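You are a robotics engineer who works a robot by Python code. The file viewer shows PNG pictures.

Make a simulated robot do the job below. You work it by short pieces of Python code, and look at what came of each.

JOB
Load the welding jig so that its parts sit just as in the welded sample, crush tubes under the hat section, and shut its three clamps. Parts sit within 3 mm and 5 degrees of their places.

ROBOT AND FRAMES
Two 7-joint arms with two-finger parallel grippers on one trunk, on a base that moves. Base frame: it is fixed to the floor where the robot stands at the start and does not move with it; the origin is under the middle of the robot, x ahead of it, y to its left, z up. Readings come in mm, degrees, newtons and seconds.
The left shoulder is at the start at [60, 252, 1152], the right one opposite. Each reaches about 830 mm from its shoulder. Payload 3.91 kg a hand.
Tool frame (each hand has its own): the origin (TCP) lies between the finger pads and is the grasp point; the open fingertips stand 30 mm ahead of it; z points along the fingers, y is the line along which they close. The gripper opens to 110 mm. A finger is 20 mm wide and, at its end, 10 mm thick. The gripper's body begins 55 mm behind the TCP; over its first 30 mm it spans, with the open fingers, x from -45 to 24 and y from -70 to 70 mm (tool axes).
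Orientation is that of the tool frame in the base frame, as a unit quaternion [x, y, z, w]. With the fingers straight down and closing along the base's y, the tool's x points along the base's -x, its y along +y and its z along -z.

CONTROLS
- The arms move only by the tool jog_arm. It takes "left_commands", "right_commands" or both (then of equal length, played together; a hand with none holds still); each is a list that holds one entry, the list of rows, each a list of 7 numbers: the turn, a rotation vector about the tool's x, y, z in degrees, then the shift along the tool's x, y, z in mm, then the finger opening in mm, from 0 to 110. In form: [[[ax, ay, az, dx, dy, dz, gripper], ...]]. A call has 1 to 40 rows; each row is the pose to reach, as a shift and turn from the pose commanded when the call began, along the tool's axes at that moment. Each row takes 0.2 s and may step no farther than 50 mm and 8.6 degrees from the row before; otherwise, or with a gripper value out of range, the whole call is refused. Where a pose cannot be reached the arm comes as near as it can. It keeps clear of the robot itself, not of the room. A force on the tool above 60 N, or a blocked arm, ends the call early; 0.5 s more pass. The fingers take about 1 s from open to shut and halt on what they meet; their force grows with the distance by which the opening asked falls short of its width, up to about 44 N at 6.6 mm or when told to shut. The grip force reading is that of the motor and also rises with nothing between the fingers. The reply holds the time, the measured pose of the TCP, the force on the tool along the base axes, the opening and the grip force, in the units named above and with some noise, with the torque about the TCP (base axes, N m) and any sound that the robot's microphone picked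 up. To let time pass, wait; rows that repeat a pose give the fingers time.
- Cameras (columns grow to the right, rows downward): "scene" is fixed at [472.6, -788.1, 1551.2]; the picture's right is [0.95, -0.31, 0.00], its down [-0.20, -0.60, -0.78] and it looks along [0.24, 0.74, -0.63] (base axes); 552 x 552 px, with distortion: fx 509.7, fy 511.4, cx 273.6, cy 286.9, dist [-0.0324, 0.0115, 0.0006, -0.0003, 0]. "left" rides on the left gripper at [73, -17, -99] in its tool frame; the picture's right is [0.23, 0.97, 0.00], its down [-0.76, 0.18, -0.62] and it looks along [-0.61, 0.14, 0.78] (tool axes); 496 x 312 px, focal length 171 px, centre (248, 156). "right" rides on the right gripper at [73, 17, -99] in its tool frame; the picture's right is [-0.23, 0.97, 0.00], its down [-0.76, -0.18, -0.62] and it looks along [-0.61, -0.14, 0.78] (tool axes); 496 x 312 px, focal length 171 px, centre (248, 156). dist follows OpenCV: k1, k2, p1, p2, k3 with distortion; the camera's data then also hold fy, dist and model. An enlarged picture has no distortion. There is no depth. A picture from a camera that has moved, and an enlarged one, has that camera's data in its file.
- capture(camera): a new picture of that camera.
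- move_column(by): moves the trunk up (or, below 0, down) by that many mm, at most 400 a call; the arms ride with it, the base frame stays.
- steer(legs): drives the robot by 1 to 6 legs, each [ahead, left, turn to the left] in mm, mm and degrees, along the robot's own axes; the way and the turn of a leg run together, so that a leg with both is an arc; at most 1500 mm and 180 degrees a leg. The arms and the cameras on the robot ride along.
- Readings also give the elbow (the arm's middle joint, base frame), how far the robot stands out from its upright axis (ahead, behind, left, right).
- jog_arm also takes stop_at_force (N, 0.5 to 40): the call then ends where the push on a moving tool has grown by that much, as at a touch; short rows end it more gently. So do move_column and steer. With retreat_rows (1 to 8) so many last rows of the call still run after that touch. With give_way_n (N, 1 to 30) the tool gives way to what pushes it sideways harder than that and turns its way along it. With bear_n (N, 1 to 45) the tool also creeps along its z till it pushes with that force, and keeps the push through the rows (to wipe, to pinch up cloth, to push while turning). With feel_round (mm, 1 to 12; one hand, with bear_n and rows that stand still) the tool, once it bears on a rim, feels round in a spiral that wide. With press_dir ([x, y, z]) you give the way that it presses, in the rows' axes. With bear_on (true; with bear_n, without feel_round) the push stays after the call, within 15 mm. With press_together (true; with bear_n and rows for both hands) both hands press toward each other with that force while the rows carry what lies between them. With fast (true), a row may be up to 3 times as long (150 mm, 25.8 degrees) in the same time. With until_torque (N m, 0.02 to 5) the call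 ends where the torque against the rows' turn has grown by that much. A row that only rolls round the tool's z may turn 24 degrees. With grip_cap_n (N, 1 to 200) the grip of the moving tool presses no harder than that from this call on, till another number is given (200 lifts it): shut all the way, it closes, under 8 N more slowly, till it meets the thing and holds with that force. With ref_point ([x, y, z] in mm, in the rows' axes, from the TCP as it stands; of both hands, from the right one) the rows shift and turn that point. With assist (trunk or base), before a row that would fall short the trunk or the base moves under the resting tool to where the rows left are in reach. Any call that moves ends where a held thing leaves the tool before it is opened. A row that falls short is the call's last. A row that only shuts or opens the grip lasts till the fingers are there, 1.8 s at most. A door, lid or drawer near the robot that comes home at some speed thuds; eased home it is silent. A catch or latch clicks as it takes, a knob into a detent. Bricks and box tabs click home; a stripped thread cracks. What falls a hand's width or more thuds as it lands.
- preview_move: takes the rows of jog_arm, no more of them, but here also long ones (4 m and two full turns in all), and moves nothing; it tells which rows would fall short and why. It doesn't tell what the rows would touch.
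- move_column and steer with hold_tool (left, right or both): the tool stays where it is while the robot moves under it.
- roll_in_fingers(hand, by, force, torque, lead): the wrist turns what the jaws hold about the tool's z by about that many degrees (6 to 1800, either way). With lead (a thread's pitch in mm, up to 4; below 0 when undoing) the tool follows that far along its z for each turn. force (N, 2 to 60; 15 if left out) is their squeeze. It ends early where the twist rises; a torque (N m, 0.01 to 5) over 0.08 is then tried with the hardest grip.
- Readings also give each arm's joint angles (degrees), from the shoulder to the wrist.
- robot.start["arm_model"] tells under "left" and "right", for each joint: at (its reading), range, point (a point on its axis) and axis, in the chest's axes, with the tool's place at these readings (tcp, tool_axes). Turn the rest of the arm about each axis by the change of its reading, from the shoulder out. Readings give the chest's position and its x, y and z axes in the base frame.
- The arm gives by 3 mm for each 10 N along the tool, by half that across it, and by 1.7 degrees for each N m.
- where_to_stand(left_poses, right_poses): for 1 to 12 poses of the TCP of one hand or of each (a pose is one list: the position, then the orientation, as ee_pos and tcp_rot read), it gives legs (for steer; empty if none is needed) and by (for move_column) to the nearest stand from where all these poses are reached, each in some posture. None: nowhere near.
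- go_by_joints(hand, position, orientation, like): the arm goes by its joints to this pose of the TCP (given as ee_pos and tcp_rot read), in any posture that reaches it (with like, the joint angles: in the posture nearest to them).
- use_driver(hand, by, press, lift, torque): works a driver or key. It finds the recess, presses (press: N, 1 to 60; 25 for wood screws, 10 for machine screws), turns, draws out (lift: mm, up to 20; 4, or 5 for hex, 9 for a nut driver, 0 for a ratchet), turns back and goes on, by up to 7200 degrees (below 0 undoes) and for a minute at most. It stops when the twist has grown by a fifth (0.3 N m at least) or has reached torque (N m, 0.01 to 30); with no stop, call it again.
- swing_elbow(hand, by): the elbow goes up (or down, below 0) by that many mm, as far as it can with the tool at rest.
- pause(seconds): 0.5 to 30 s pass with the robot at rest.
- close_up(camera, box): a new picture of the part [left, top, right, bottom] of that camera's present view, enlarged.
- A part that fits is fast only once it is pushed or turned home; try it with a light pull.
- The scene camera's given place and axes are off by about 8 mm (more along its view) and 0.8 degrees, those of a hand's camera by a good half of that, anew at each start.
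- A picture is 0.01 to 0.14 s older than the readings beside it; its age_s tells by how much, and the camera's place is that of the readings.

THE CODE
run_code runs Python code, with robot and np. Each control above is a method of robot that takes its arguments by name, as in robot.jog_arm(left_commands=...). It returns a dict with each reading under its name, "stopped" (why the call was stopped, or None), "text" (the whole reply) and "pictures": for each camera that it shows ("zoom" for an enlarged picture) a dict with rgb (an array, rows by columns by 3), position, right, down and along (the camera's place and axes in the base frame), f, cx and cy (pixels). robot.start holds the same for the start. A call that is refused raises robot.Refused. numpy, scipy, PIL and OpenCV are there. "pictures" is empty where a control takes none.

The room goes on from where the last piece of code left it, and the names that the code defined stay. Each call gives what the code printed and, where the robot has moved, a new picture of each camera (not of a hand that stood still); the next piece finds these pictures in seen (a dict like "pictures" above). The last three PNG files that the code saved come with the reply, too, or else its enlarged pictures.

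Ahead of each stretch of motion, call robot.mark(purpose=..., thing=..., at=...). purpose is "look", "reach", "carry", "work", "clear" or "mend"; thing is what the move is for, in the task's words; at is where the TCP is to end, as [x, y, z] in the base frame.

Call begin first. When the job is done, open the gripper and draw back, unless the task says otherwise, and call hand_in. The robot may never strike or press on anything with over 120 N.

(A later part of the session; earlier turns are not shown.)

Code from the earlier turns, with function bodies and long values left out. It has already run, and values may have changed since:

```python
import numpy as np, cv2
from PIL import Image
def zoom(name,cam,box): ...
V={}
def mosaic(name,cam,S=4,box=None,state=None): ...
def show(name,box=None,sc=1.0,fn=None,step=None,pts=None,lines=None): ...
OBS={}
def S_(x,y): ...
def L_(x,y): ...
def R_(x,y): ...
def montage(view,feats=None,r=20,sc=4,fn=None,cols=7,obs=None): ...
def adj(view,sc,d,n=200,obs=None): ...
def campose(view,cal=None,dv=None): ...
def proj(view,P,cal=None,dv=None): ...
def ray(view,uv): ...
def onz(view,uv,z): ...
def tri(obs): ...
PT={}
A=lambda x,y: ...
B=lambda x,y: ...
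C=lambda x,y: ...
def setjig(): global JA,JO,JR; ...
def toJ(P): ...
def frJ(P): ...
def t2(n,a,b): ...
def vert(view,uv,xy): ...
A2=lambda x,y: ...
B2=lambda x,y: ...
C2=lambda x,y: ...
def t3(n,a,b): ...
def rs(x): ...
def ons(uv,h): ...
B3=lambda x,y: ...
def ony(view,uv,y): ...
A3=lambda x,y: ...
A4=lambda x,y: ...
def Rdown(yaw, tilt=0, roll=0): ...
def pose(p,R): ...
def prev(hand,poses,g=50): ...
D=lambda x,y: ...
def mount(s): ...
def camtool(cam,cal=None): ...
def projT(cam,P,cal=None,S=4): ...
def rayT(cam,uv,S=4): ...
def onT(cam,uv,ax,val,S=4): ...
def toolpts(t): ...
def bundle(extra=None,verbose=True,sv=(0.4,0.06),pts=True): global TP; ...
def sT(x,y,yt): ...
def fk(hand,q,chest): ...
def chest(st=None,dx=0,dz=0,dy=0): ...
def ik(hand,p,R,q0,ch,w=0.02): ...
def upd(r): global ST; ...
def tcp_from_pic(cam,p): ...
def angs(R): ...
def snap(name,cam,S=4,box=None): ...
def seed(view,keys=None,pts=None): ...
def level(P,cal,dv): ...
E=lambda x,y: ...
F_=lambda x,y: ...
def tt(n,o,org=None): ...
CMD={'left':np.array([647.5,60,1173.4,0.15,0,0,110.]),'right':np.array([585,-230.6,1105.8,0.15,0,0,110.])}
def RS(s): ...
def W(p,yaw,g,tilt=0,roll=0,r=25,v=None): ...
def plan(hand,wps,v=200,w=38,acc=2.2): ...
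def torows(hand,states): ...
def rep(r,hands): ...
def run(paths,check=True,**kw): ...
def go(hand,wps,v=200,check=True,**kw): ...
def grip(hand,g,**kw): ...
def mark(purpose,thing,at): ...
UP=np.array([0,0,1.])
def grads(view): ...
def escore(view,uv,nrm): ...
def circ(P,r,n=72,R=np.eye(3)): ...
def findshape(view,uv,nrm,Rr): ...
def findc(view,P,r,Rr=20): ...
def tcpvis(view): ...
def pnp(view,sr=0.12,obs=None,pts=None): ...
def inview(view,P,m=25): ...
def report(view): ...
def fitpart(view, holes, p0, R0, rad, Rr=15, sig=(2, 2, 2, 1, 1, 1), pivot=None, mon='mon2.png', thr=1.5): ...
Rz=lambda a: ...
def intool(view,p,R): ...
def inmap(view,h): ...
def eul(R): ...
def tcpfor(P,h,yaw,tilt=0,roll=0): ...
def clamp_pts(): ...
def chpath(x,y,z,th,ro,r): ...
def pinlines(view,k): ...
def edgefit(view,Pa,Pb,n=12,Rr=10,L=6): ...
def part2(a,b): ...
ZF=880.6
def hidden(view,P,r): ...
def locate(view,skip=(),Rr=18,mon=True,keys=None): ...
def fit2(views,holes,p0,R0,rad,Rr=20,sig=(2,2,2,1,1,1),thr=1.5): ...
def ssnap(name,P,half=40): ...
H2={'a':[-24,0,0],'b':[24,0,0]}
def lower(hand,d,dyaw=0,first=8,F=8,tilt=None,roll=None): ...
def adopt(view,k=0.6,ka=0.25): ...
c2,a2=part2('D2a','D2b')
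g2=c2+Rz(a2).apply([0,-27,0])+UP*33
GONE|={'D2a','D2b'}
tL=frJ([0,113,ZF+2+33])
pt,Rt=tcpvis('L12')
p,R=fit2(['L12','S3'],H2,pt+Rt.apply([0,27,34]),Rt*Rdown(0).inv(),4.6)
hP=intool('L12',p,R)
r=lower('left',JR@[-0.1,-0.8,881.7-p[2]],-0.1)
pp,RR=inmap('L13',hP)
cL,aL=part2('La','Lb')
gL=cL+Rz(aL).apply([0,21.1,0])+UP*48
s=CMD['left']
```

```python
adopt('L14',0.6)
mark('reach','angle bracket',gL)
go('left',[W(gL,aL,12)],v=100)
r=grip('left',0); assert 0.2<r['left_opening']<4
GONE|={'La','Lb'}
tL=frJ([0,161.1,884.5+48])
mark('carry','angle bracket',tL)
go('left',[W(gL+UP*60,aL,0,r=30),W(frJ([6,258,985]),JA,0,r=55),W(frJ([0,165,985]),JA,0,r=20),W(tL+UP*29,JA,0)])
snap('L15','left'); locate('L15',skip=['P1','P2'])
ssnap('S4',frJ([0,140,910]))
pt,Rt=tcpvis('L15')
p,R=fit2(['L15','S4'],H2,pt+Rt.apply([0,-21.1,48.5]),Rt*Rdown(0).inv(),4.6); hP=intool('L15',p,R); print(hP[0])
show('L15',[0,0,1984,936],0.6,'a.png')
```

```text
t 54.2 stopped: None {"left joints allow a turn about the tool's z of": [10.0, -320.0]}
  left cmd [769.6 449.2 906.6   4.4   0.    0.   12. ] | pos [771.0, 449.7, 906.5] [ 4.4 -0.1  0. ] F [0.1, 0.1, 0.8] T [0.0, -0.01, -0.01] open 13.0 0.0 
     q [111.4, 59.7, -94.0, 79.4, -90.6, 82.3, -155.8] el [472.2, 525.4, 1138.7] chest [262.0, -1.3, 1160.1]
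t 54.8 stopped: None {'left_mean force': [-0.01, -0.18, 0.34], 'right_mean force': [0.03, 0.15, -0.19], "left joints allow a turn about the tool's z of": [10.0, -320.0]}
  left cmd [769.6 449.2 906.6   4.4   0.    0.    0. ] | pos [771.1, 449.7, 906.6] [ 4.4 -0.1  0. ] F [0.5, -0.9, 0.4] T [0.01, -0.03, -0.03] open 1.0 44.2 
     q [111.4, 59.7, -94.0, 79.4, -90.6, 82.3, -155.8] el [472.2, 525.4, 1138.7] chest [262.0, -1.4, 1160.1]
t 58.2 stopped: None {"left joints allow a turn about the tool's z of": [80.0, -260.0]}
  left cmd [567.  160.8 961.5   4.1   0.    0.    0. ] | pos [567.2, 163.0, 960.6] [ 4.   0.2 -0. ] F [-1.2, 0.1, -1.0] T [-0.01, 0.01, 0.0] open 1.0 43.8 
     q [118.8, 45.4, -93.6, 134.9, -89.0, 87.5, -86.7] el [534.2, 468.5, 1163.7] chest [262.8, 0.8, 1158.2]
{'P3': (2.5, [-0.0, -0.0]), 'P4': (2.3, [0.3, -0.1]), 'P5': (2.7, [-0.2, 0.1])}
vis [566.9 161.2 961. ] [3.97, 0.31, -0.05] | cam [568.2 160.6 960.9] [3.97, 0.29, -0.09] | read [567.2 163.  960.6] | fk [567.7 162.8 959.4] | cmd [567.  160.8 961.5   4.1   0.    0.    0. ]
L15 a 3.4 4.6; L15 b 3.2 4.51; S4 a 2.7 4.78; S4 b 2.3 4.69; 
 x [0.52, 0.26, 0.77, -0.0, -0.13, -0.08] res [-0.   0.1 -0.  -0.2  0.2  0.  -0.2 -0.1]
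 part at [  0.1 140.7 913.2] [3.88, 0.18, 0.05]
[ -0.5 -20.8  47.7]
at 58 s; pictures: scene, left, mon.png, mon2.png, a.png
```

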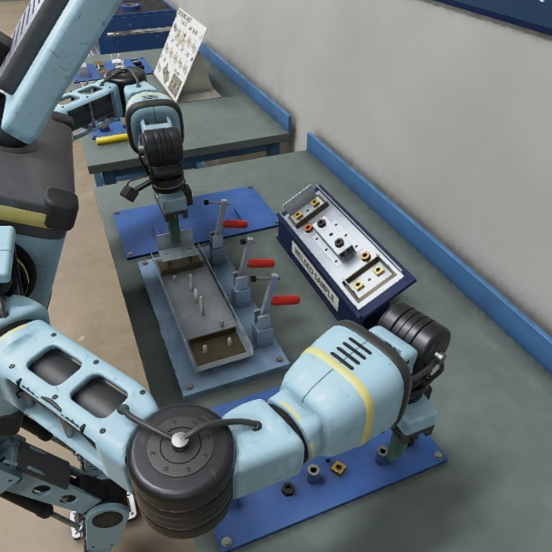

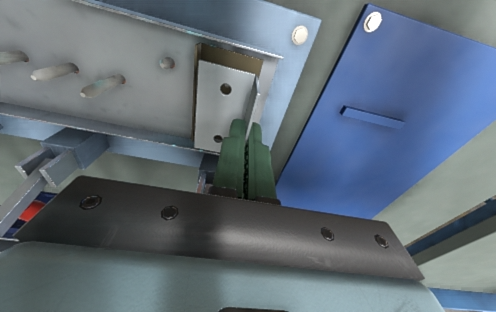

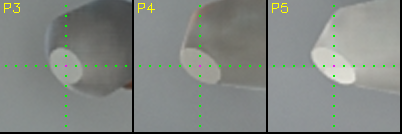

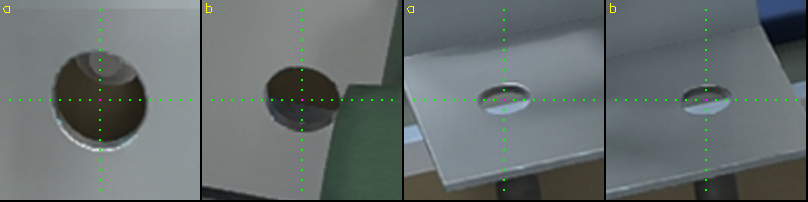

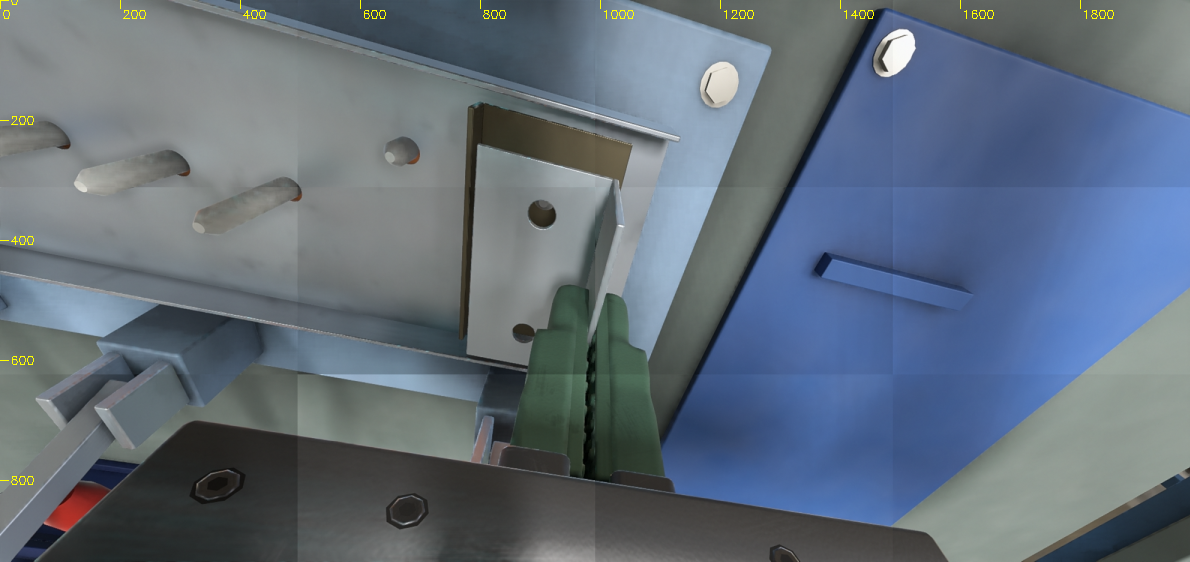

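```python
adopt('L15',0.5)
r=lower('left',JR@[-0.2,-0.5,883.5-p[2]],0.1)
snap('L16','left'); locate('L16',mon=False)
pp,RR=inmap('L16',hP); print(toJ(pp),eul(RR))
show('L16',[500,50,1400,750],1,'a.png')
```

```text
t 60.2 stopped: None {"left joints allow a turn about the tool's z of": [80.0, -260.0]}
  left cmd [566.8 160.5 931.5   4.2   0.1  -0.    0. ] | pos [567.2, 160.7, 931.8] [ 4.   0.2 -0. ] F [0.3, -0.2, 0.1] T [0.02, -0.02, 0.05] open 1.0 43.4 
     q [115.3, 45.1, -95.9, 134.6, -94.1, 85.8, -86.5] el [535.6, 468.8, 1147.1] chest [262.7, 0.8, 1158.2]
{'P1': (2.8, [-0.1, -0.0]), 'P2': (2.1, [0.4, -0.3]), 'P3': (2.4, [-0.2, 0.3]), 'P4': (2.5, [-0.0, -0.0])}
vis [567.  160.5 932.6] [3.99, 0.21, 0.06] | cam [568.1 160.9 933.2] [3.91, 0.17, 0.02] | read [567.2 160.7 931.8] | fk [567.5 162.  931. ] | cmd [566.8 160.5 931.5   4.2   0.1  -0.    0. ]
[  0.2 139.9 884.9] [3.91, 0.08, -0.06]
at 60 s; pictures: scene, left, a.png
```

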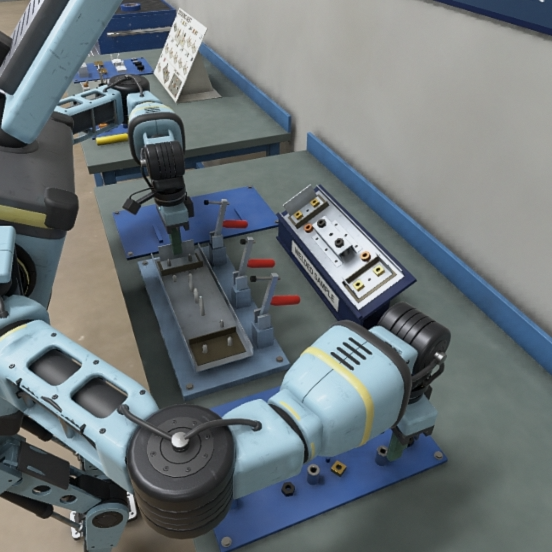

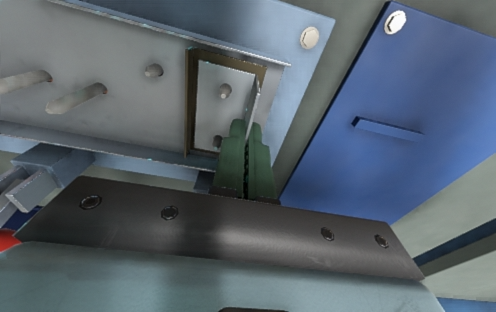

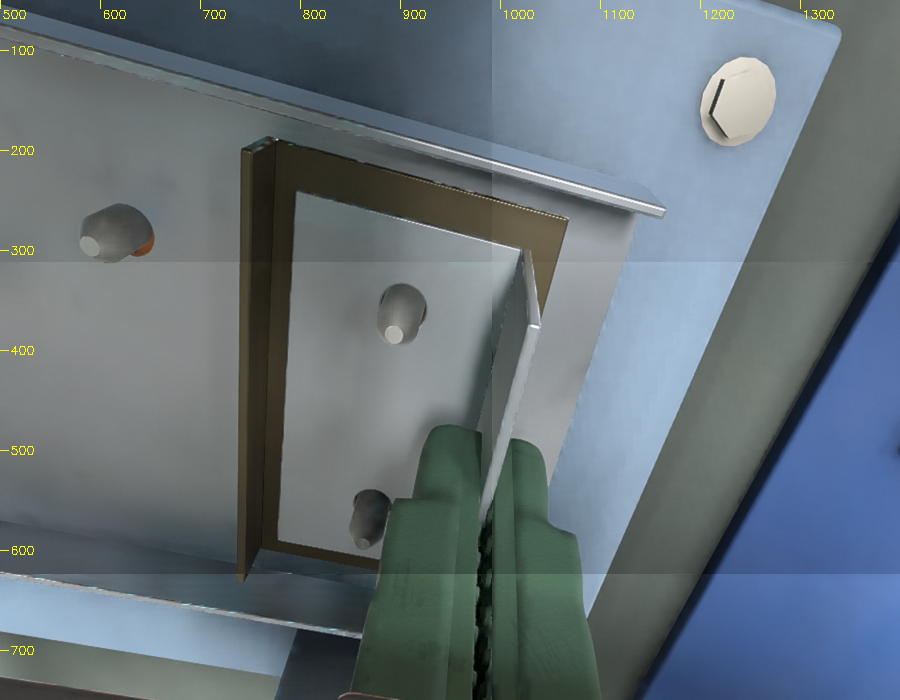

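```python
adopt('L16',0.5)
pk=frJ([10,350,1010])
mark('clear','angle bracket',pk)
grip('left',14); s=CMD['left']
go('left',[W(s[:3]+UP*50,JA,18,r=25),W(pk,JA,30)])
adopt('R2',0.6)
gT=PT['T3']+UP*14
mark('reach','crush tube',gT)
go('right',[W(gT,JA,28)],v=100)
r=grip('right',0); assert 13<r['right_opening']<20
GONE.add('T3')
HT=27.4
tT=PT['P4'].copy(); tT[2]=881+HT+14
mark('carry','crush tube',tT)
hv=PT['P4']+UP*(HT+14+9)
go('right',[W(gT+UP*70,JA,0,r=35),W(frJ([6,-245,990]),JA,0,r=55),W(hv+UP*15,JA,0,r=15),W(hv,JA,0)])
snap('R3','right'); locate('R3',skip=['P4'])
ssnap('S5',PT['P4']+UP*15); u=proj('S5',PT['P4']+UP*15); show('S5',[u[0]-150,u[1]-150,u[0]+150,u[1]+150],2.5,'b.png')
show('R3',[0,0,1984,936],0.7,'a.png')
```

```text
t 60.8 stopped: None {'left_mean force': [-0.24, 0.1, 0.08], 'right_mean force': [-0.14, 0.27, -0.15], "left joints allow a turn about the tool's z of": [80.0, -260.0]}
  left cmd [566.9 160.5 932.    4.1   0.1   0.   14. ] | pos [566.2, 160.9, 929.4] [ 4.   0.2 -0. ] F [0.0, 0.1, -0.2] T [-0.01, -0.01, 0.01] open 13.9 0.1 
     q [115.2, 45.1, -96.0, 134.6, -94.3, 85.7, -86.4] el [536.4, 465.2, 1147.8] chest [262.8, 0.8, 1158.2]
t 63.0 stopped: None {"left joints allow a turn about the tool's z of": [50.0, -290.0]}
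  left cmd [ 563.4  350.  1010.     4.1    0.     0.    30. ] | pos [562.6, 351.5, 1009.4] [ 3.9 -0.3  0.1] F [0.2, -0.1, -0.1] T [0.0, 0.05, 0.01] open 29.3 0.2 
     q [121.1, 81.7, -85.9, 134.6, -82.5, 96.3, -122.8] el [358.6, 575.3, 1159.7] chest [260.6, -0.5, 1160.3]
t 64.2 stopped: None {"right joints allow a turn about the tool's z of": [150.0, -190.0]}
  right cmd [ 775.3 -428.2  898.1    4.1    0.     0.    28. ] | pos [776.4, -427.4, 897.3] [ 3.9  0.1 -0.3] F [-0.5, 0.6, -0.1] T [0.0, -0.01, 0.03] open 27.8 0.1 
     q [102.8, 57.4, -82.1, 79.7, 84.2, -86.1, 18.2] el [482.6, -517.1, 1112.8] chest [260.6, -0.5, 1160.3]
t 64.7 stopped: None {'left_mean force': [0.03, 0.06, 0.16], 'right_mean force': [0.4, 0.02, -0.26], "right joints allow a turn about the tool's z of": [150.0, -190.0]}
  right cmd [ 775.3 -428.2  898.1    4.1    0.     0.     0. ] | pos [776.5, -427.5, 897.3] [ 3.9  0.1 -0.3] F [-0.5, -0.6, -0.1] T [-0.04, 0.01, 0.0] open 16.5 44.2 
     q [102.8, 57.4, -82.1, 79.7, 84.2, -86.1, 18.2] el [482.6, -517.1, 1112.8] chest [260.6, -0.5, 1160.3]
t 68.9 stopped: None {"right joints allow a turn about the tool's z of": [70.0, -270.0]}
  right cmd [575.7  40.1 977.3   4.1   0.    0.    0. ] | pos [575.6, 41.9, 977.6] [ 4.  -0.1  0. ] F [-0.7, -0.6, -0.5] T [-0.01, -0.01, 0.02] open 16.5 44.3 
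     q [112.5, 7.3, -84.8, 110.2, 88.9, -95.4, 98.9] el [612.8, -262.7, 1138.6] chest [260.7, -0.8, 1160.2]
{'H3': (3.8, [-0.1, -0.0]), 'P1': (3.1, [-0.0, -0.1]), 'P2': (3.1, [-0.1, -0.2]), 'P3': (2.8, [0.1, 0.2]), 'P5': (2.6, [-0.0, 0.2]), 'P6': (2.5, [-0.3, 0.1]), 'P7': (3.1, [-0.1, -0.0]), 'P8': (2.9, [0.2, -0.2]), 'P9': (3.1, [0.2, -0.0]), 'Q1': (4.0, [0.1, 0.0]), 'Q2': (3.9, [-0.2, -0.0]), 'Q3': (3.9, [-0.2, -0.0]), 'G2': (3.1, [0.5, 0.5]), 'U2': (3.6, [0.1, -0.4])}
vis [575.7  40.9 977.9] [3.91, -0.06, -0.07] | cam [574.7  40.3 977.2] [3.78, -0.03, -0.08] | read [575.6  41.9 977.6] | fk [574.6  40.5 976.8] | cmd [575.7  40.1 977.3   4.1   0.    0.    0. ]
at 69 s; pictures: scene, right, left, mon.png, b.png, a.png
```

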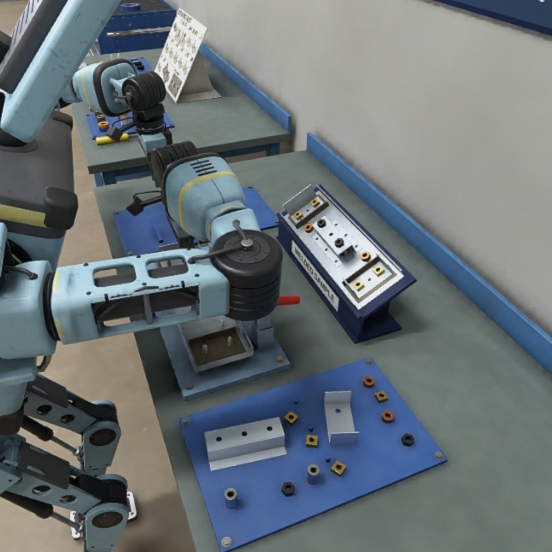

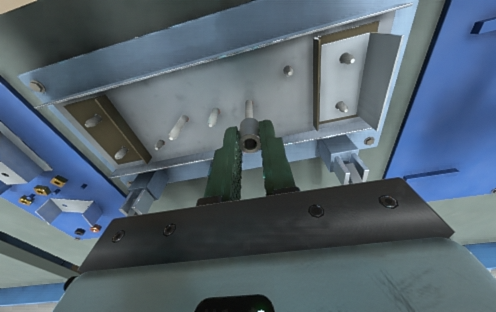

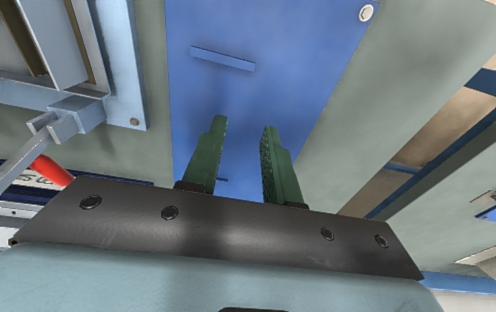

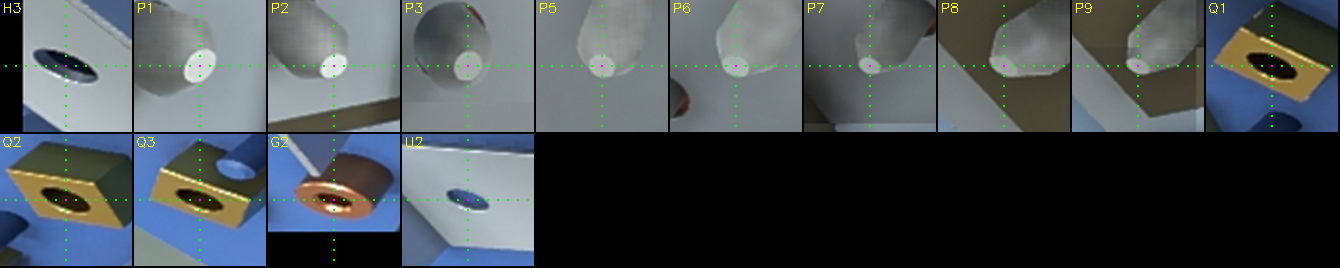

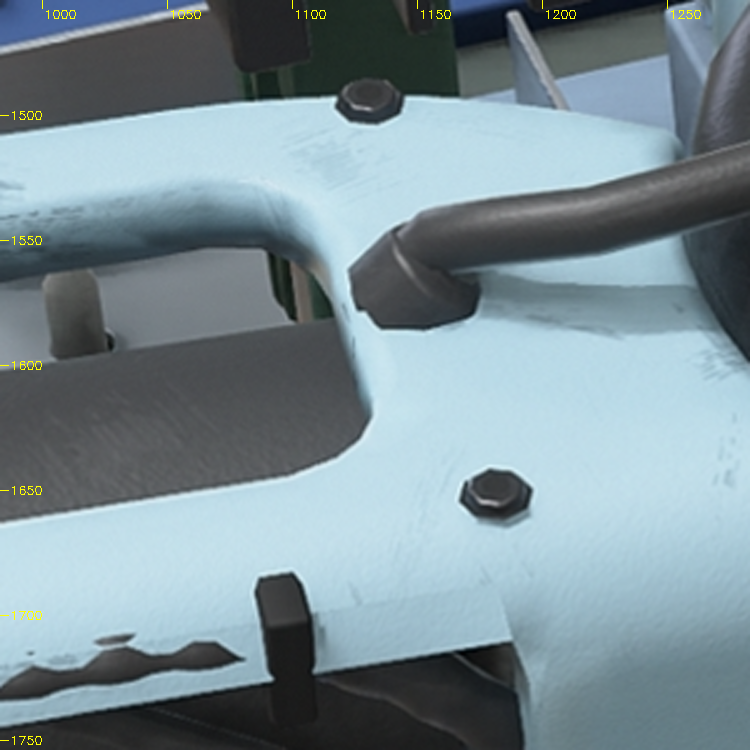

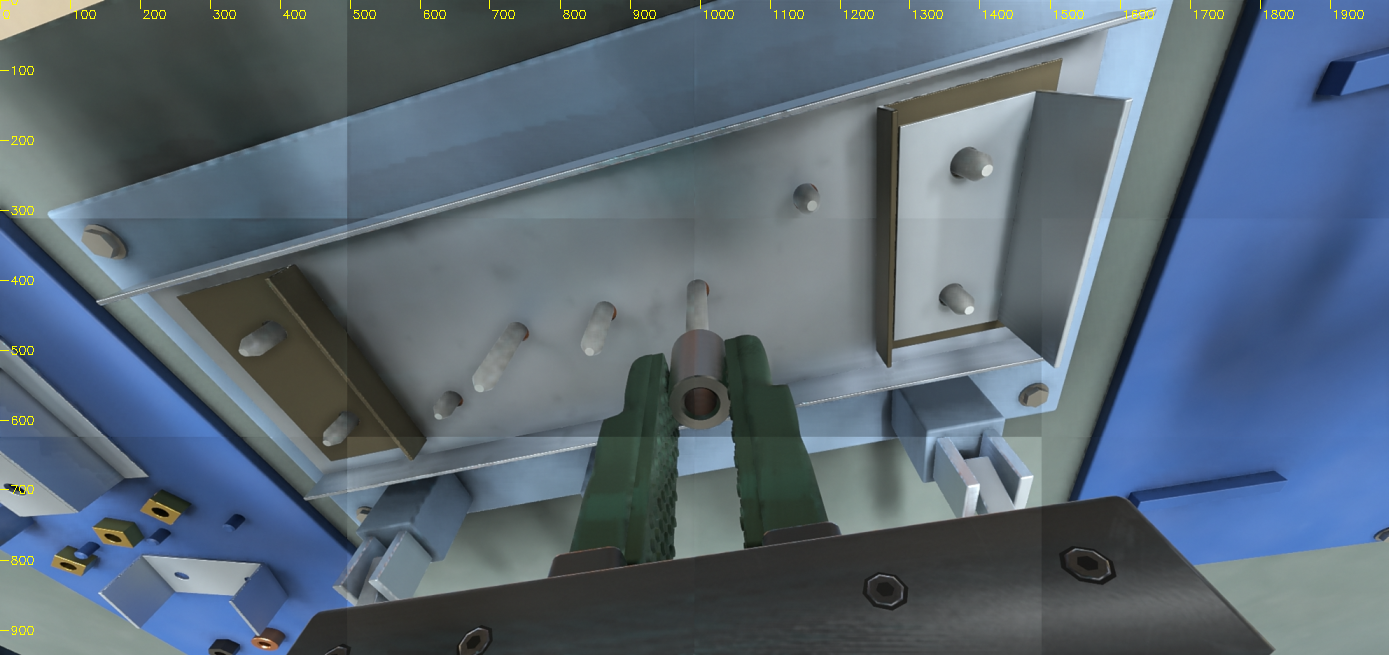

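```python
def held(view,zt,rad,H,Ro,tilt=0,Rr=18,fn='h.png',poly=None):
    pt,Rt=tcpvis(view); P=pt+Rt.apply(zt if np.ndim(zt) else [0,0,zt])
    uv,s,r=findc(view,P,rad,Rr); P=onz(view,uv,P[2]); h=Rt.inv().apply(P-pt)
    print('held score',round(s,1),'r',round(r,2),'tool',h,'jig',toJ(P))
    L=[proj(view,circ(P,rad,48)[list(range(48))+[0]])]
    if poly is None: L+=[proj(view,circ(P-UP*H,Ro,48))]
    else:
        for dz in(0,H): L.append(proj(view,circ(P-UP*dz,Ro,poly,Rz(angs(Rt)[0]+(45 if poly==4 else 0)).as_matrix())[list(range(poly))+[0]]))
    show(view,[uv[0]-110,uv[1]-150,uv[0]+110,uv[1]+70],3,fn,lines=L); a=np.array(Image.open(fn))
    show(view,[uv[0]-110,uv[1]-150,uv[0]+110,uv[1]+70],3,fn); Image.fromarray(np.hstack([a,np.array(Image.open(fn))])).save(fn)
    return P,h
P,h=held('R3',13.8,9,HT,9)
```

```text
held score 1.8 r 8.46 tool [ 0.2 -0.3 13.8] jig [ -0.1  40.6 964.1]
at 69 s; pictures: h.png
```

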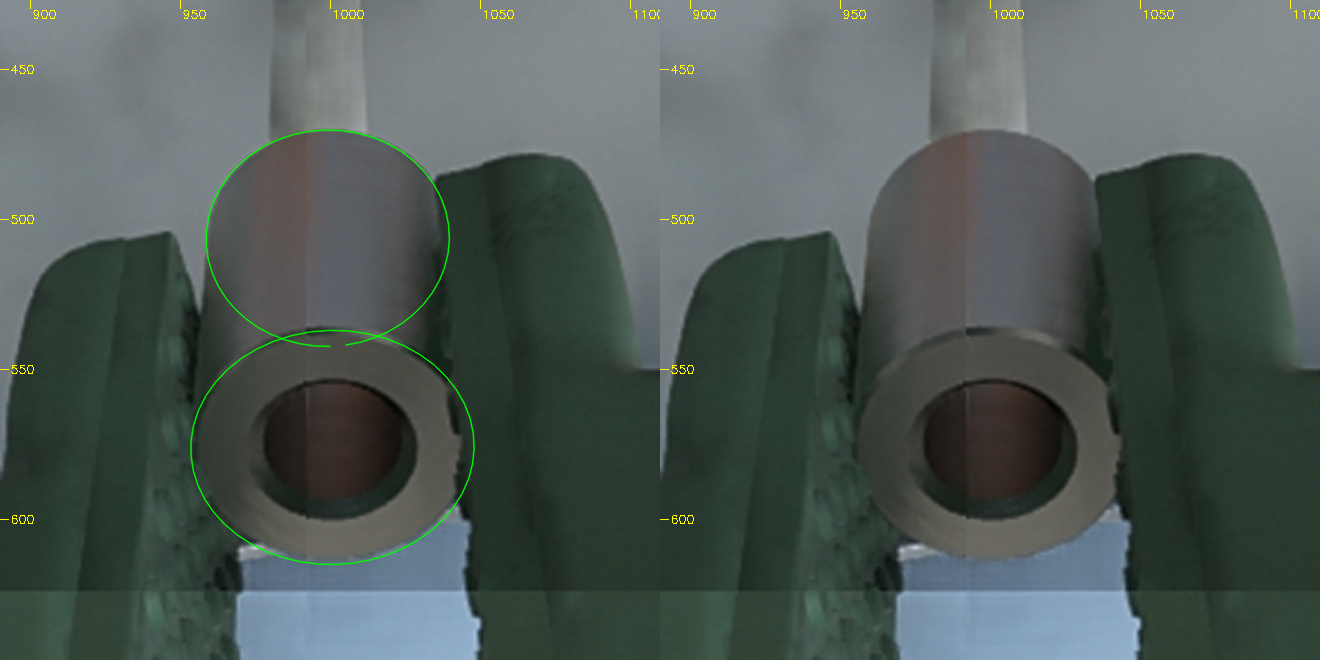

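```python
NV=[3]
def nv():
    NV[0]+=1; return 'R%d'%NV[0]
def drop_old():
    for k in list(V):
        if k not in('S0','L0','R0','L1','R1') and k not in list(V)[-6:]: V[k]['rgb']=V[k]['rgb'][:1,:1].copy(); V[k].pop('g',None)
def seat(view,P,h,pin,ztop,kx=0.7,F=8,dyaw=0,skip=(),extra=0.9):
    adopt(view,0.5)
    d=(PT[pin]-P)*kx; d[2]=ztop-extra-P[2]
    r=lower('right',d,dyaw,first=6,F=F)
    w=nv(); snap(w,'right'); locate(w,skip=skip,mon=False)
    pt,Rt=tcpvis(w); Q=pt+Rt.apply(h); print('part top now',toJ(Q),'want',toJ(PT[pin])[:2],ztop)
    show(w,[500,200,1500,850],1,'a.png'); drop_old()
    return w,Q,r
w,Q,r=seat('R3',P,h,'P4',881+HT)
```

```text
t 72.2 stopped: None {"right joints allow a turn about the tool's z of": [80.0, -270.0]}
  right cmd [575.8  40.1 921.    4.1  -0.   -0.    0. ] | pos [576.5, 41.8, 922.0] [ 4.  -0.1  0. ] F [-1.3, -0.2, 3.3] T [-0.03, 0.01, 0.01] open 16.5 43.7 
     q [107.4, 7.7, -89.8, 109.7, 82.2, -91.8, 98.1] el [610.7, -264.8, 1106.8] chest [260.6, -0.6, 1160.3]
{'P1': (3.0, [-0.2, -0.1]), 'P2': (2.9, [0.0, -0.3]), 'P3': (2.4, [0.4, 0.4]), 'P4': (2.1, [-0.0, -0.2]), 'P5': (2.2, [-0.1, 0.2]), 'P6': (2.6, [-0.2, 0.2]), 'P7': (3.1, [0.0, 0.1]), 'P8': (2.2, [0.4, 0.0]), 'P9': (2.8, [-0.5, -0.4]), 'Q1': (4.1, [-0.0, 0.1]), 'Q2': (4.0, [-0.6, -0.0]), 'U1': (2.3, [1.0, 0.1]), 'U2': (3.6, [0.1, -0.3])}
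vis [576.4  40.6 922.4] [3.94, -0.02, -0.06] | cam [575.8  40.2 921.8] [3.9, -0.06, -0.04] | read [576.5  41.8 922. ] | fk [575.6  40.  921.6] | cmd [575.8  40.1 921.    4.1  -0.   -0.    0. ]
part top now [  0.5  40.2 908.6] want [-0. 40.] 908.4
at 72 s; pictures: scene, right, a.png
```

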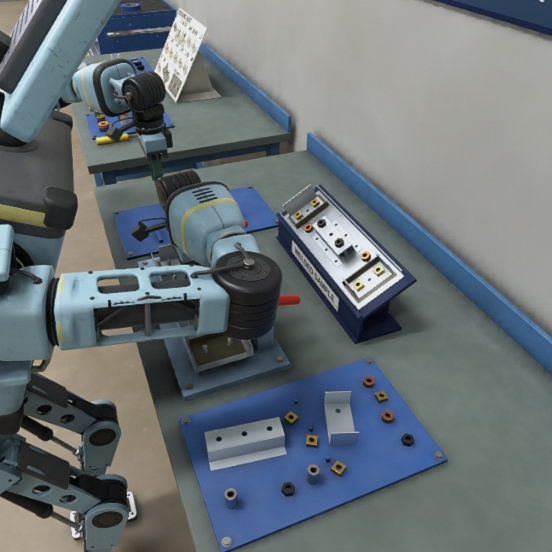

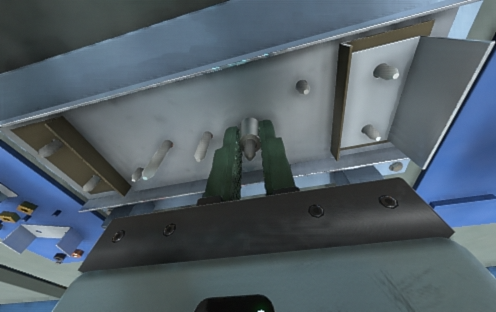

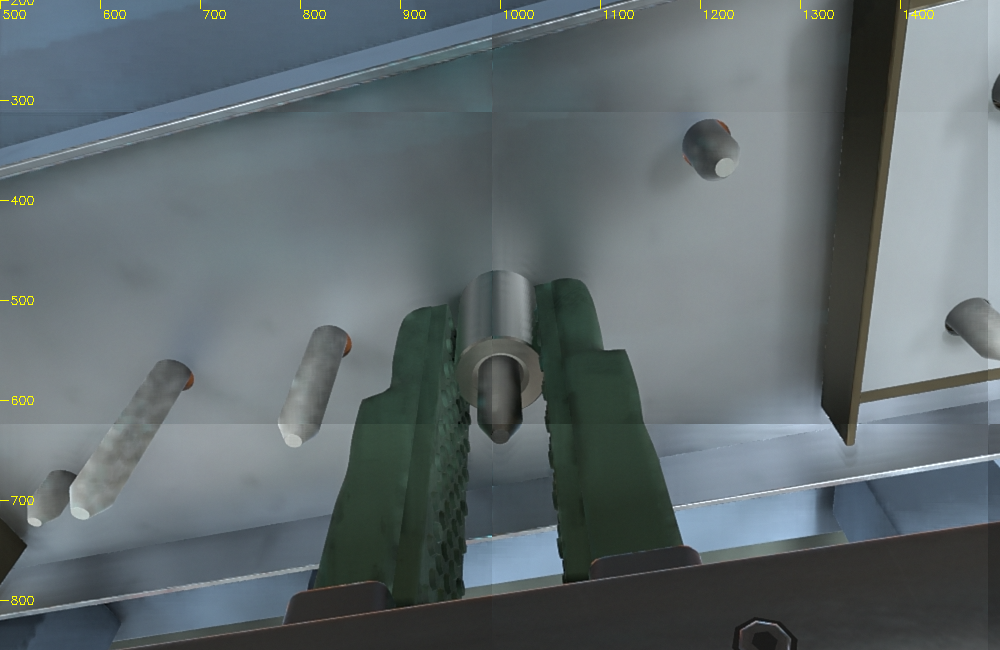

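```python
def release(thing,g,up=50):
    mark('clear',thing,CMD['right'][:3]+UP*up); return grip('right',g)
def atgrasp(key,lo,hi,tol=2.0,Rr=18):
    w=nv(); snap(w,'right'); locate(w,mon=False)
    pt,Rt=tcpvis(w); h=Rt.inv().apply(PT[key]-pt); print('part in tool',h)
    assert len(OBS[w])>=2 and abs(h[1])<tol and np.linalg.norm(pt-CMD['right'][:3])<3.5
    adopt(w,0.5)
    r=grip('right',0); assert lo<r['right_opening']<hi
    GONE.add(key); return h
def hover(h,rad,H,Ro,skip=(),poly=None):
    w=nv(); snap(w,'right'); locate(w,skip=skip,mon=False)
    P,h=held(w,h*[1,0,1],rad,H,Ro,poly=poly); show(w,[0,0,1984,936],0.6,'a.png'); return w,P,h
release('crush tube',25)
g=PT['T2']+UP*14; mark('reach','crush tube',g); s=CMD['right']
go('right',[W(s[:3]+UP*58,JA,27,r=20),W(frJ([2,-240,980]),JA,32,r=60),W(g+UP*55,JA,32,r=28),W(g,JA,30,v=90)])
h=atgrasp('T2',13,20)
hv=PT['P5']+UP*(HT+14+9); mark('carry','crush tube',[*hv[:2],922])
go('right',[W(g+UP*65,JA,0,r=35),W(frJ([4,-240,988]),JA,0,r=60),W([*hv[:2],988],JA,0,r=15),W(hv,JA,0)])
w,P,h=hover(h,8.7,HT,9,skip=['P5'])
```

```text
t 72.8 stopped: None {'left_mean force': [-0.1, 0.02, 0.13], 'right_mean force': [0.12, -0.04, 1.38], "right joints allow a turn about the tool's z of": [80.0, -270.0]}
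  right cmd [575.8  40.1 921.    4.1  -0.   -0.   25. ] | pos [576.4, 39.8, 921.5] [ 4.  -0.1  0.1] F [1.2, -0.1, -0.7] T [-0.03, -0.02, -0.02] open 24.7 0.0 
     q [107.3, 7.7, -89.9, 109.7, 82.1, -91.7, 98.1] el [612.3, -265.6, 1105.4] chest [260.7, -0.5, 1160.2]
t 77.2 stopped: None {"right joints allow a turn about the tool's z of": [140.0, -200.0]}
  right cmd [ 663.5 -424.2  898.1    4.1    0.     0.    30. ] | pos [665.0, -422.7, 897.2] [4.  0.  0.1] F [0.0, -0.1, -0.1] T [-0.01, 0.0, -0.01] open 30.7 0.0 
     q [100.7, 75.0, -84.0, 108.0, 83.8, -83.4, 29.3] el [394.3, -566.2, 1127.0] chest [260.8, -0.5, 1160.0]
{'H3': (3.9, [-0.0, 0.0]), 'Q1': (3.7, [0.3, -0.0]), 'Q2': (3.6, [-0.7, 0.2]), 'Q3': (3.8, [-0.0, 0.1]), 'T2': (3.0, [0.9, -0.4]), 'X1': (2.6, [-0.4, 0.1])}
vis [ 664.3 -423.   897.6] [3.96, -0.02, 0.0] | cam [ 664.4 -423.   897. ] [3.94, -0.01, 0.0] | read [ 665.  -422.7  897.2] | fk [ 663.3 -424.   896.9] | cmd [ 663.5 -424.2  898.1    4.1    0.     0.    30. ]
part in tool [ 0.9 -1.2 13.5]
t 77.8 stopped: None {'left_mean force': [-0.27, -0.31, 0.11], 'right_mean force': [-0.31, 0.42, -0.21], "right joints allow a turn about the tool's z of": [140.0, -200.0]}
  right cmd [ 663.9 -423.6  897.8    4.1   -0.     0.     0. ] | pos [664.9, -422.7, 897.4] [ 4.  -0.1  0.1] F [0.7, -0.2, -0.2] T [0.01, 0.0, 0.01] open 16.6 44.1 
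     q [100.7, 75.0, -84.0, 108.0, 83.8, -83.4, 29.3] el [394.3, -566.2, 1127.0] chest [260.7, -0.5, 1160.0]
t 81.6 stopped: None {"right joints allow a turn about the tool's z of": [70.0, -270.0]}
  right cmd [578.6   0.1 967.3   4.1   0.    0.    0. ] | pos [578.9, -2.0, 966.0] [ 4.  -0.1  0.1] F [0.8, -0.2, 0.3] T [0.0, 0.0, 0.02] open 16.5 43.1 
     q [111.4, 14.7, -85.2, 116.3, 88.1, -95.1, 97.6] el [609.2, -304.0, 1129.9] chest [263.6, -0.3, 1159.0]
{'H3': (3.8, [-0.1, -0.0]), 'P1': (3.2, [0.0, -0.0]), 'P2': (3.2, [0.1, -0.2]), 'P3': (2.6, [0.0, 0.2]), 'P4': (2.0, [0.1, -0.0]), 'P6': (1.9, [-0.4, -0.3]), 'P7': (3.0, [0.1, 0.2]), 'P8': (3.4, [0.3, -0.0]), 'P9': (3.3, [-0.4, 0.0]), 'Q1': (3.9, [0.2, 0.2]), 'Q2': (3.9, [-0.0, 0.1]), 'Q3': (3.8, [-0.0, 0.2]), 'U2': (3.6, [0.2, -0.3])}
vis [578.2  -0.9 967.2] [3.97, -0.0, 0.01] | cam [578.6  -1.4 966.2] [3.83, 0.05, 0.0] | read [578.9  -2.  966. ] | fk [579.8  -1.2 966. ] | cmd [578.6   0.1 967.3   4.1   0.    0.    0. ]
held score 1.7 r 8.53 tool [ 0.3 -0.5 13.5] jig [ -0.7  -1.5 953.7]
at 82 s; pictures: scene, right, h.png, a.png
```

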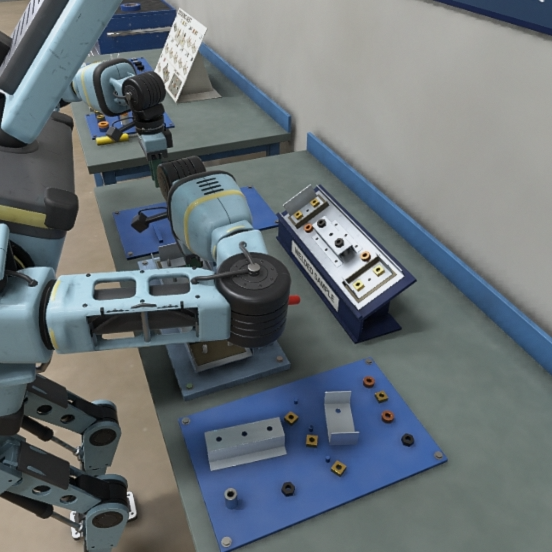

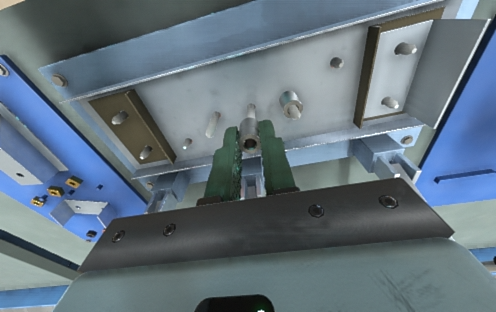

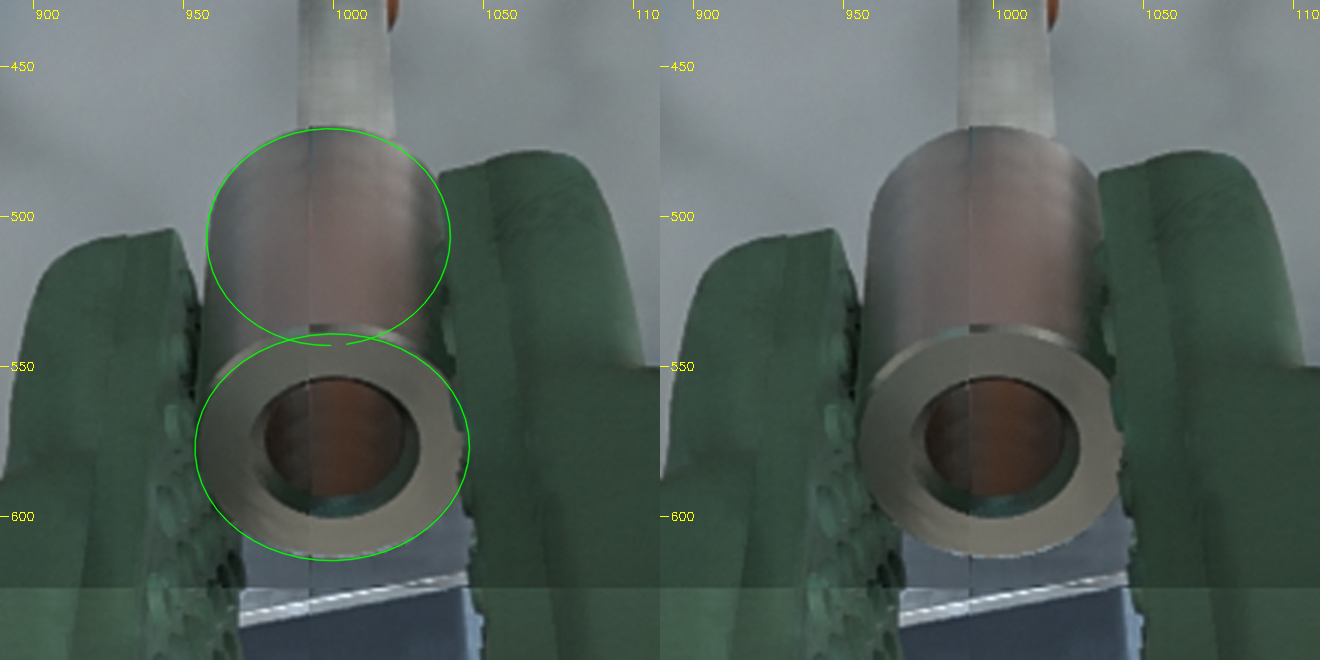

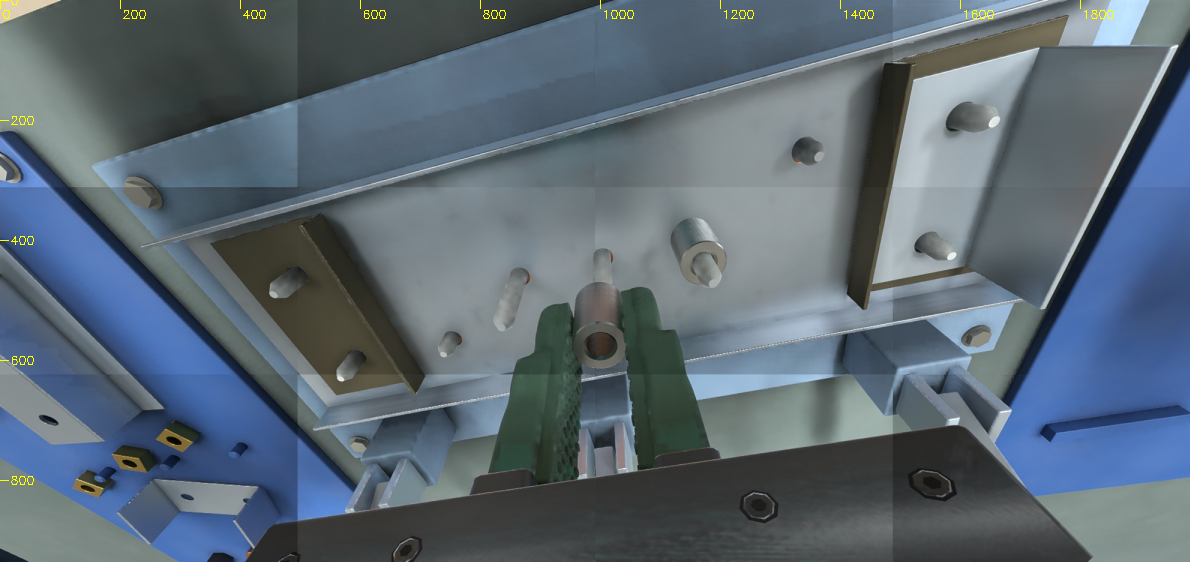

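```python
P,h=held(w,h*[1,0,1],5.2,HT,9)
w,Q,r=seat(w,P,h,'P5',881+HT)
```

```text
held score 3.0 r 5.41 tool [ 0.5 -0.3 13.5] jig [ -0.9  -1.3 953.7]
t 84.3 stopped: None {"right joints allow a turn about the tool's z of": [80.0, -270.0]}
  right cmd [579.    0.6 921.    4.1  -0.    0.    0. ] | pos [579.8, 1.2, 921.8] [4.  0.  0.1] F [0.7, -0.7, 0.2] T [0.0, -0.03, 0.02] open 16.5 44.1 
     q [107.8, 14.7, -89.9, 115.5, 82.5, -91.5, 96.9] el [608.5, -307.2, 1110.0] chest [263.6, -0.3, 1159.0]
{'P1': (3.5, [-0.2, -0.2]), 'P2': (3.5, [0.0, -0.3]), 'P3': (2.6, [0.2, 0.2]), 'P4': (2.4, [0.4, -0.1]), 'P5': (1.7, [-0.5, 0.1]), 'P6': (2.6, [0.0, 0.4]), 'P7': (3.1, [0.1, 0.2]), 'P8': (3.4, [0.1, -0.0]), 'P9': (3.3, [-0.2, -0.1]), 'Q1': (4.1, [0.0, 0.1]), 'Q2': (4.0, [-0.1, -0.0]), 'Q3': (3.9, [0.1, 0.0]), 'U2': (3.6, [0.0, -0.3])}
vis [579.    0.7 921.7] [3.99, 0.0, 0.02] | cam [578.6   0.6 920.5] [3.88, -0.05, -0.01] | read [579.8   1.2 921.8] | fk [580.5   0.3 920.8] | cmd [579.    0.6 921.    4.1  -0.    0.    0. ]
part top now [ -0.    0.2 908.3] want [ 0. -0.] 908.4
at 84 s; pictures: scene, right, h.png, a.png
```

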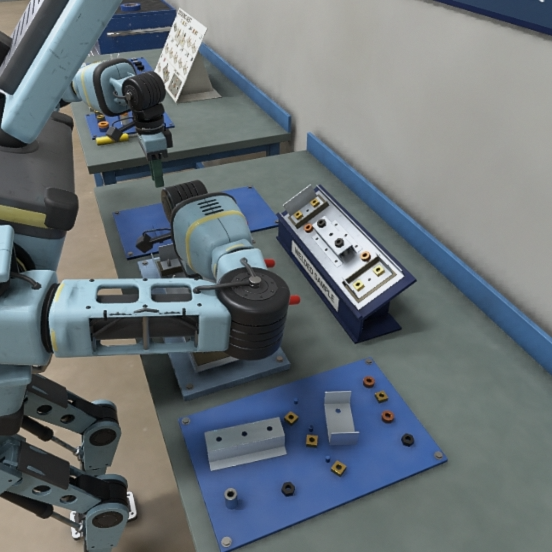

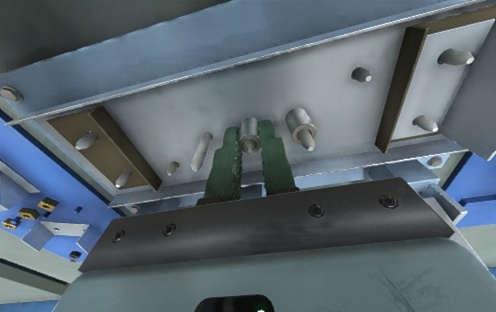

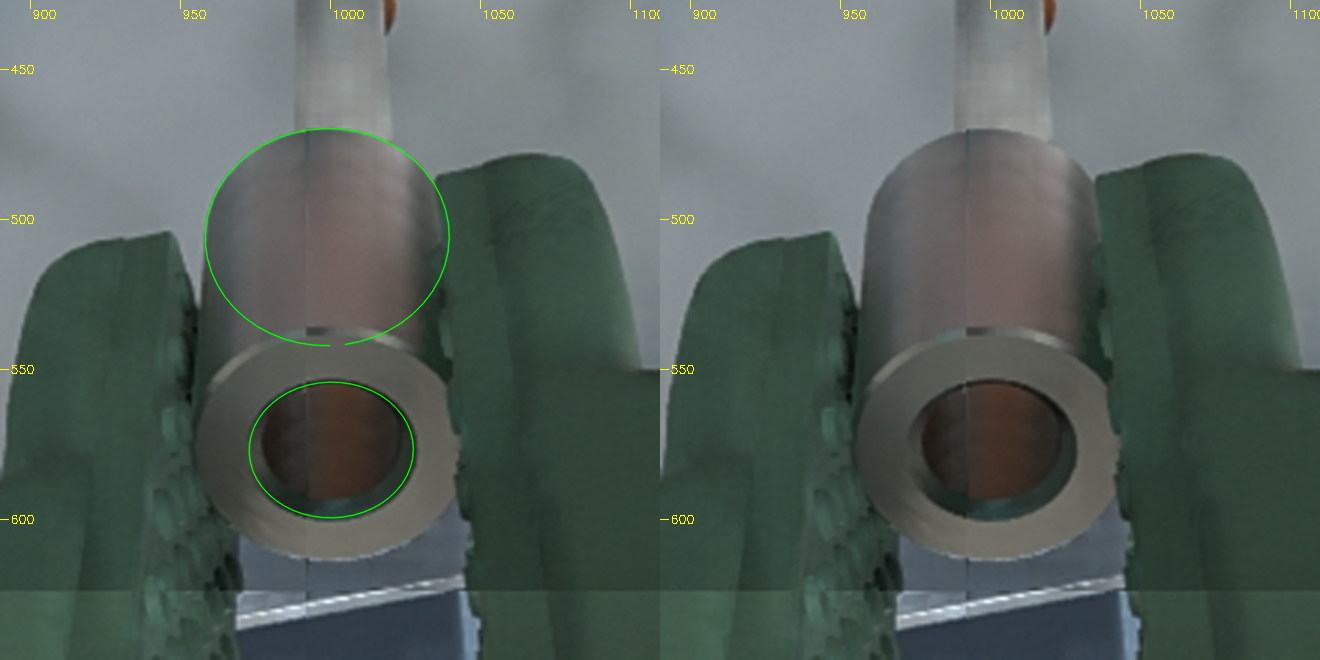

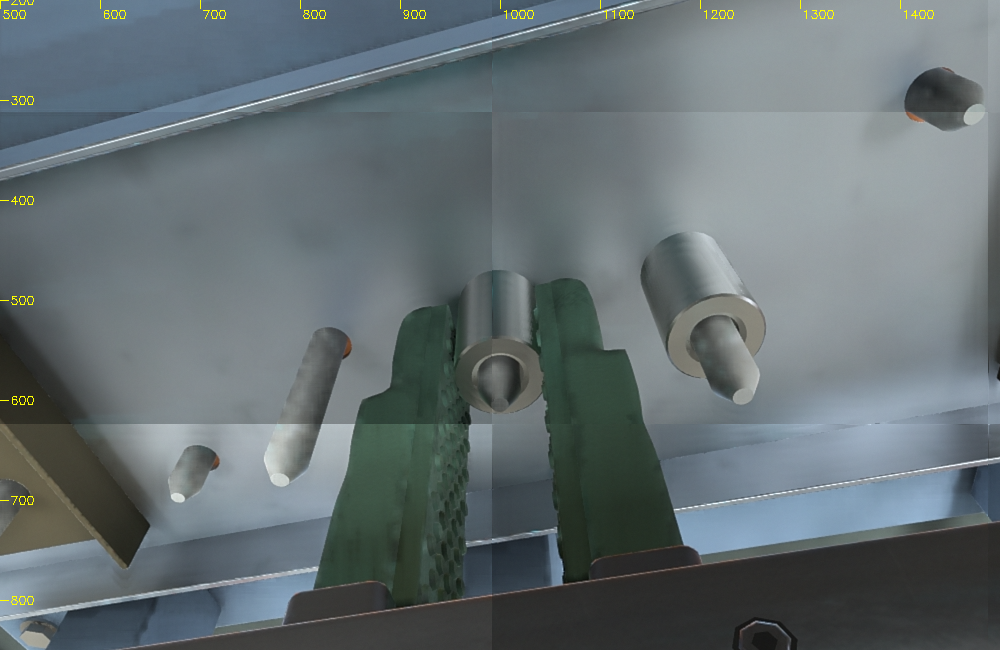

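```python
release('crush tube',25)
g=PT['T1']+UP*14; mark('reach','crush tube',g); s=CMD['right']
go('right',[W(s[:3]+UP*56,JA,27,r=18),W(frJ([-12,-240,978]),JA,32,r=80),W(g+UP*58,JA,32,r=28),W(g,JA,30,v=90)])
h=atgrasp('T1',13,20)
hv=PT['P6']+UP*(HT+14+9); mark('carry','crush tube',[*hv[:2],922])
go('right',[W(g+UP*68,JA,0,r=35),W(frJ([-12,-240,985]),JA,0,r=80),W(hv+UP*15,JA,0,r=15),W(hv,JA,0)])
w,P,h=hover(h,5.4,HT,9,skip=['P6'])
```

```text
t 84.9 stopped: None {'left_mean force': [0.05, -0.1, -0.02], 'right_mean force': [0.21, 0.1, 0.48], "right joints allow a turn about the tool's z of": [80.0, -270.0]}
  right cmd [579.    0.6 921.    4.1  -0.    0.   25. ] | pos [579.8, 1.2, 921.8] [ 4.  -0.1  0.1] F [0.4, 0.3, 0.4] T [0.02, -0.01, -0.01] open 24.3 0.1 
     q [107.8, 14.7, -89.9, 115.5, 82.5, -91.5, 96.9] el [608.5, -307.2, 1110.0] chest [263.6, -0.2, 1158.9]
t 89.2 stopped: None {"right joints allow a turn about the tool's z of": [130.0, -200.0]}
  right cmd [ 539.  -423.   898.1    4.1    0.     0.    30. ] | pos [540.0, -421.7, 898.1] [ 4.2 -0.2  0. ] F [-1.2, -0.4, 0.2] T [0.01, 0.04, -0.01] open 30.5 0.0 
     q [97.5, 94.7, -85.9, 132.1, 81.7, -78.6, 34.2] el [283.5, -584.9, 1151.5] chest [263.7, -0.2, 1158.8]
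{'H1': (3.9, [-0.0, -0.1]), 'H2': (3.9, [0.1, 0.1]), 'X1': (3.4, [-0.0, 0.1]), 'T1': (2.9, [0.0, -0.0])}
vis [ 539.3 -422.1  898.2] [4.22, -0.13, -0.06] | cam [ 538.9 -422.9  897.2] [4.21, -0.1, -0.06] | read [ 540.  -421.7  898.1] | fk [ 540.5 -422.7  897.6] | cmd [ 539.  -423.   898.1    4.1    0.     0.    30. ]
part in tool [ 0.4 -0.9 14.2]
t 89.7 stopped: None {'left_mean force': [-0.06, -0.18, -0.08], 'right_mean force': [0.18, 0.37, 0.06], "right joints allow a turn about the tool's z of": [130.0, -200.0]}
  right cmd [ 539.1 -422.5  898.2    4.1   -0.    -0.     0. ] | pos [540.1, -421.7, 897.9] [ 4.2 -0.2  0. ] F [-0.2, 0.3, 1.0] T [0.01, 0.02, 0.0] open 15.5 43.6 
     q [97.4, 94.7, -85.9, 132.1, 81.6, -78.5, 34.2] el [283.5, -584.9, 1151.5] chest [263.7, -0.2, 1158.7]
t 93.3 stopped: None {"right joints allow a turn about the tool's z of": [70.0, -260.0]}
  right cmd [581.4 -39.8 977.3   4.1   0.    0.    0. ] | pos [581.5, -39.5, 975.7] [ 4.   0.1 -0. ] F [-0.5, -0.7, -0.4] T [0.0, 0.02, 0.0] open 15.4 43.6 
     q [112.3, 21.8, -84.2, 120.9, 90.0, -95.4, 94.9] el [600.2, -346.2, 1137.2] chest [262.1, -0.9, 1159.8]
{'H2': (3.9, [-0.2, -0.0]), 'H3': (3.9, [-0.1, -0.0]), 'P1': (3.4, [-0.0, -0.1]), 'P2': (3.4, [0.0, -0.1]), 'P3': (2.9, [0.1, 0.3]), 'P4': (2.2, [0.1, -0.0]), 'P5': (2.6, [-0.3, 0.1]), 'P7': (2.6, [0.1, -0.0]), 'P8': (3.3, [0.2, 0.0]), 'P9': (3.3, [-0.2, 0.1]), 'Q1': (3.9, [0.0, 0.1]), 'Q2': (3.9, [-0.1, 0.0]), 'Q3': (3.9, [-0.2, 0.1]), 'X1': (3.5, [0.0, -0.1]), 'U1': (2.2, [1.4, -0.0]), 'U2': (3.6, [0.0, -0.2])}
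vis [581.8 -40.4 977.2] [4.19, 0.15, -0.02] | cam [580.5 -40.  974.9] [4.15, 0.08, -0.01] | read [581.5 -39.5 975.7] | fk [581.9 -41.3 976.3] | cmd [581.4 -39.8 977.3   4.1   0.    0.    0. ]
held score 2.9 r 5.4 tool [ 0.  -0.4 14.2] jig [  0.2 -41.1 963. ]
at 93 s; pictures: scene, right, h.png, a.png
```

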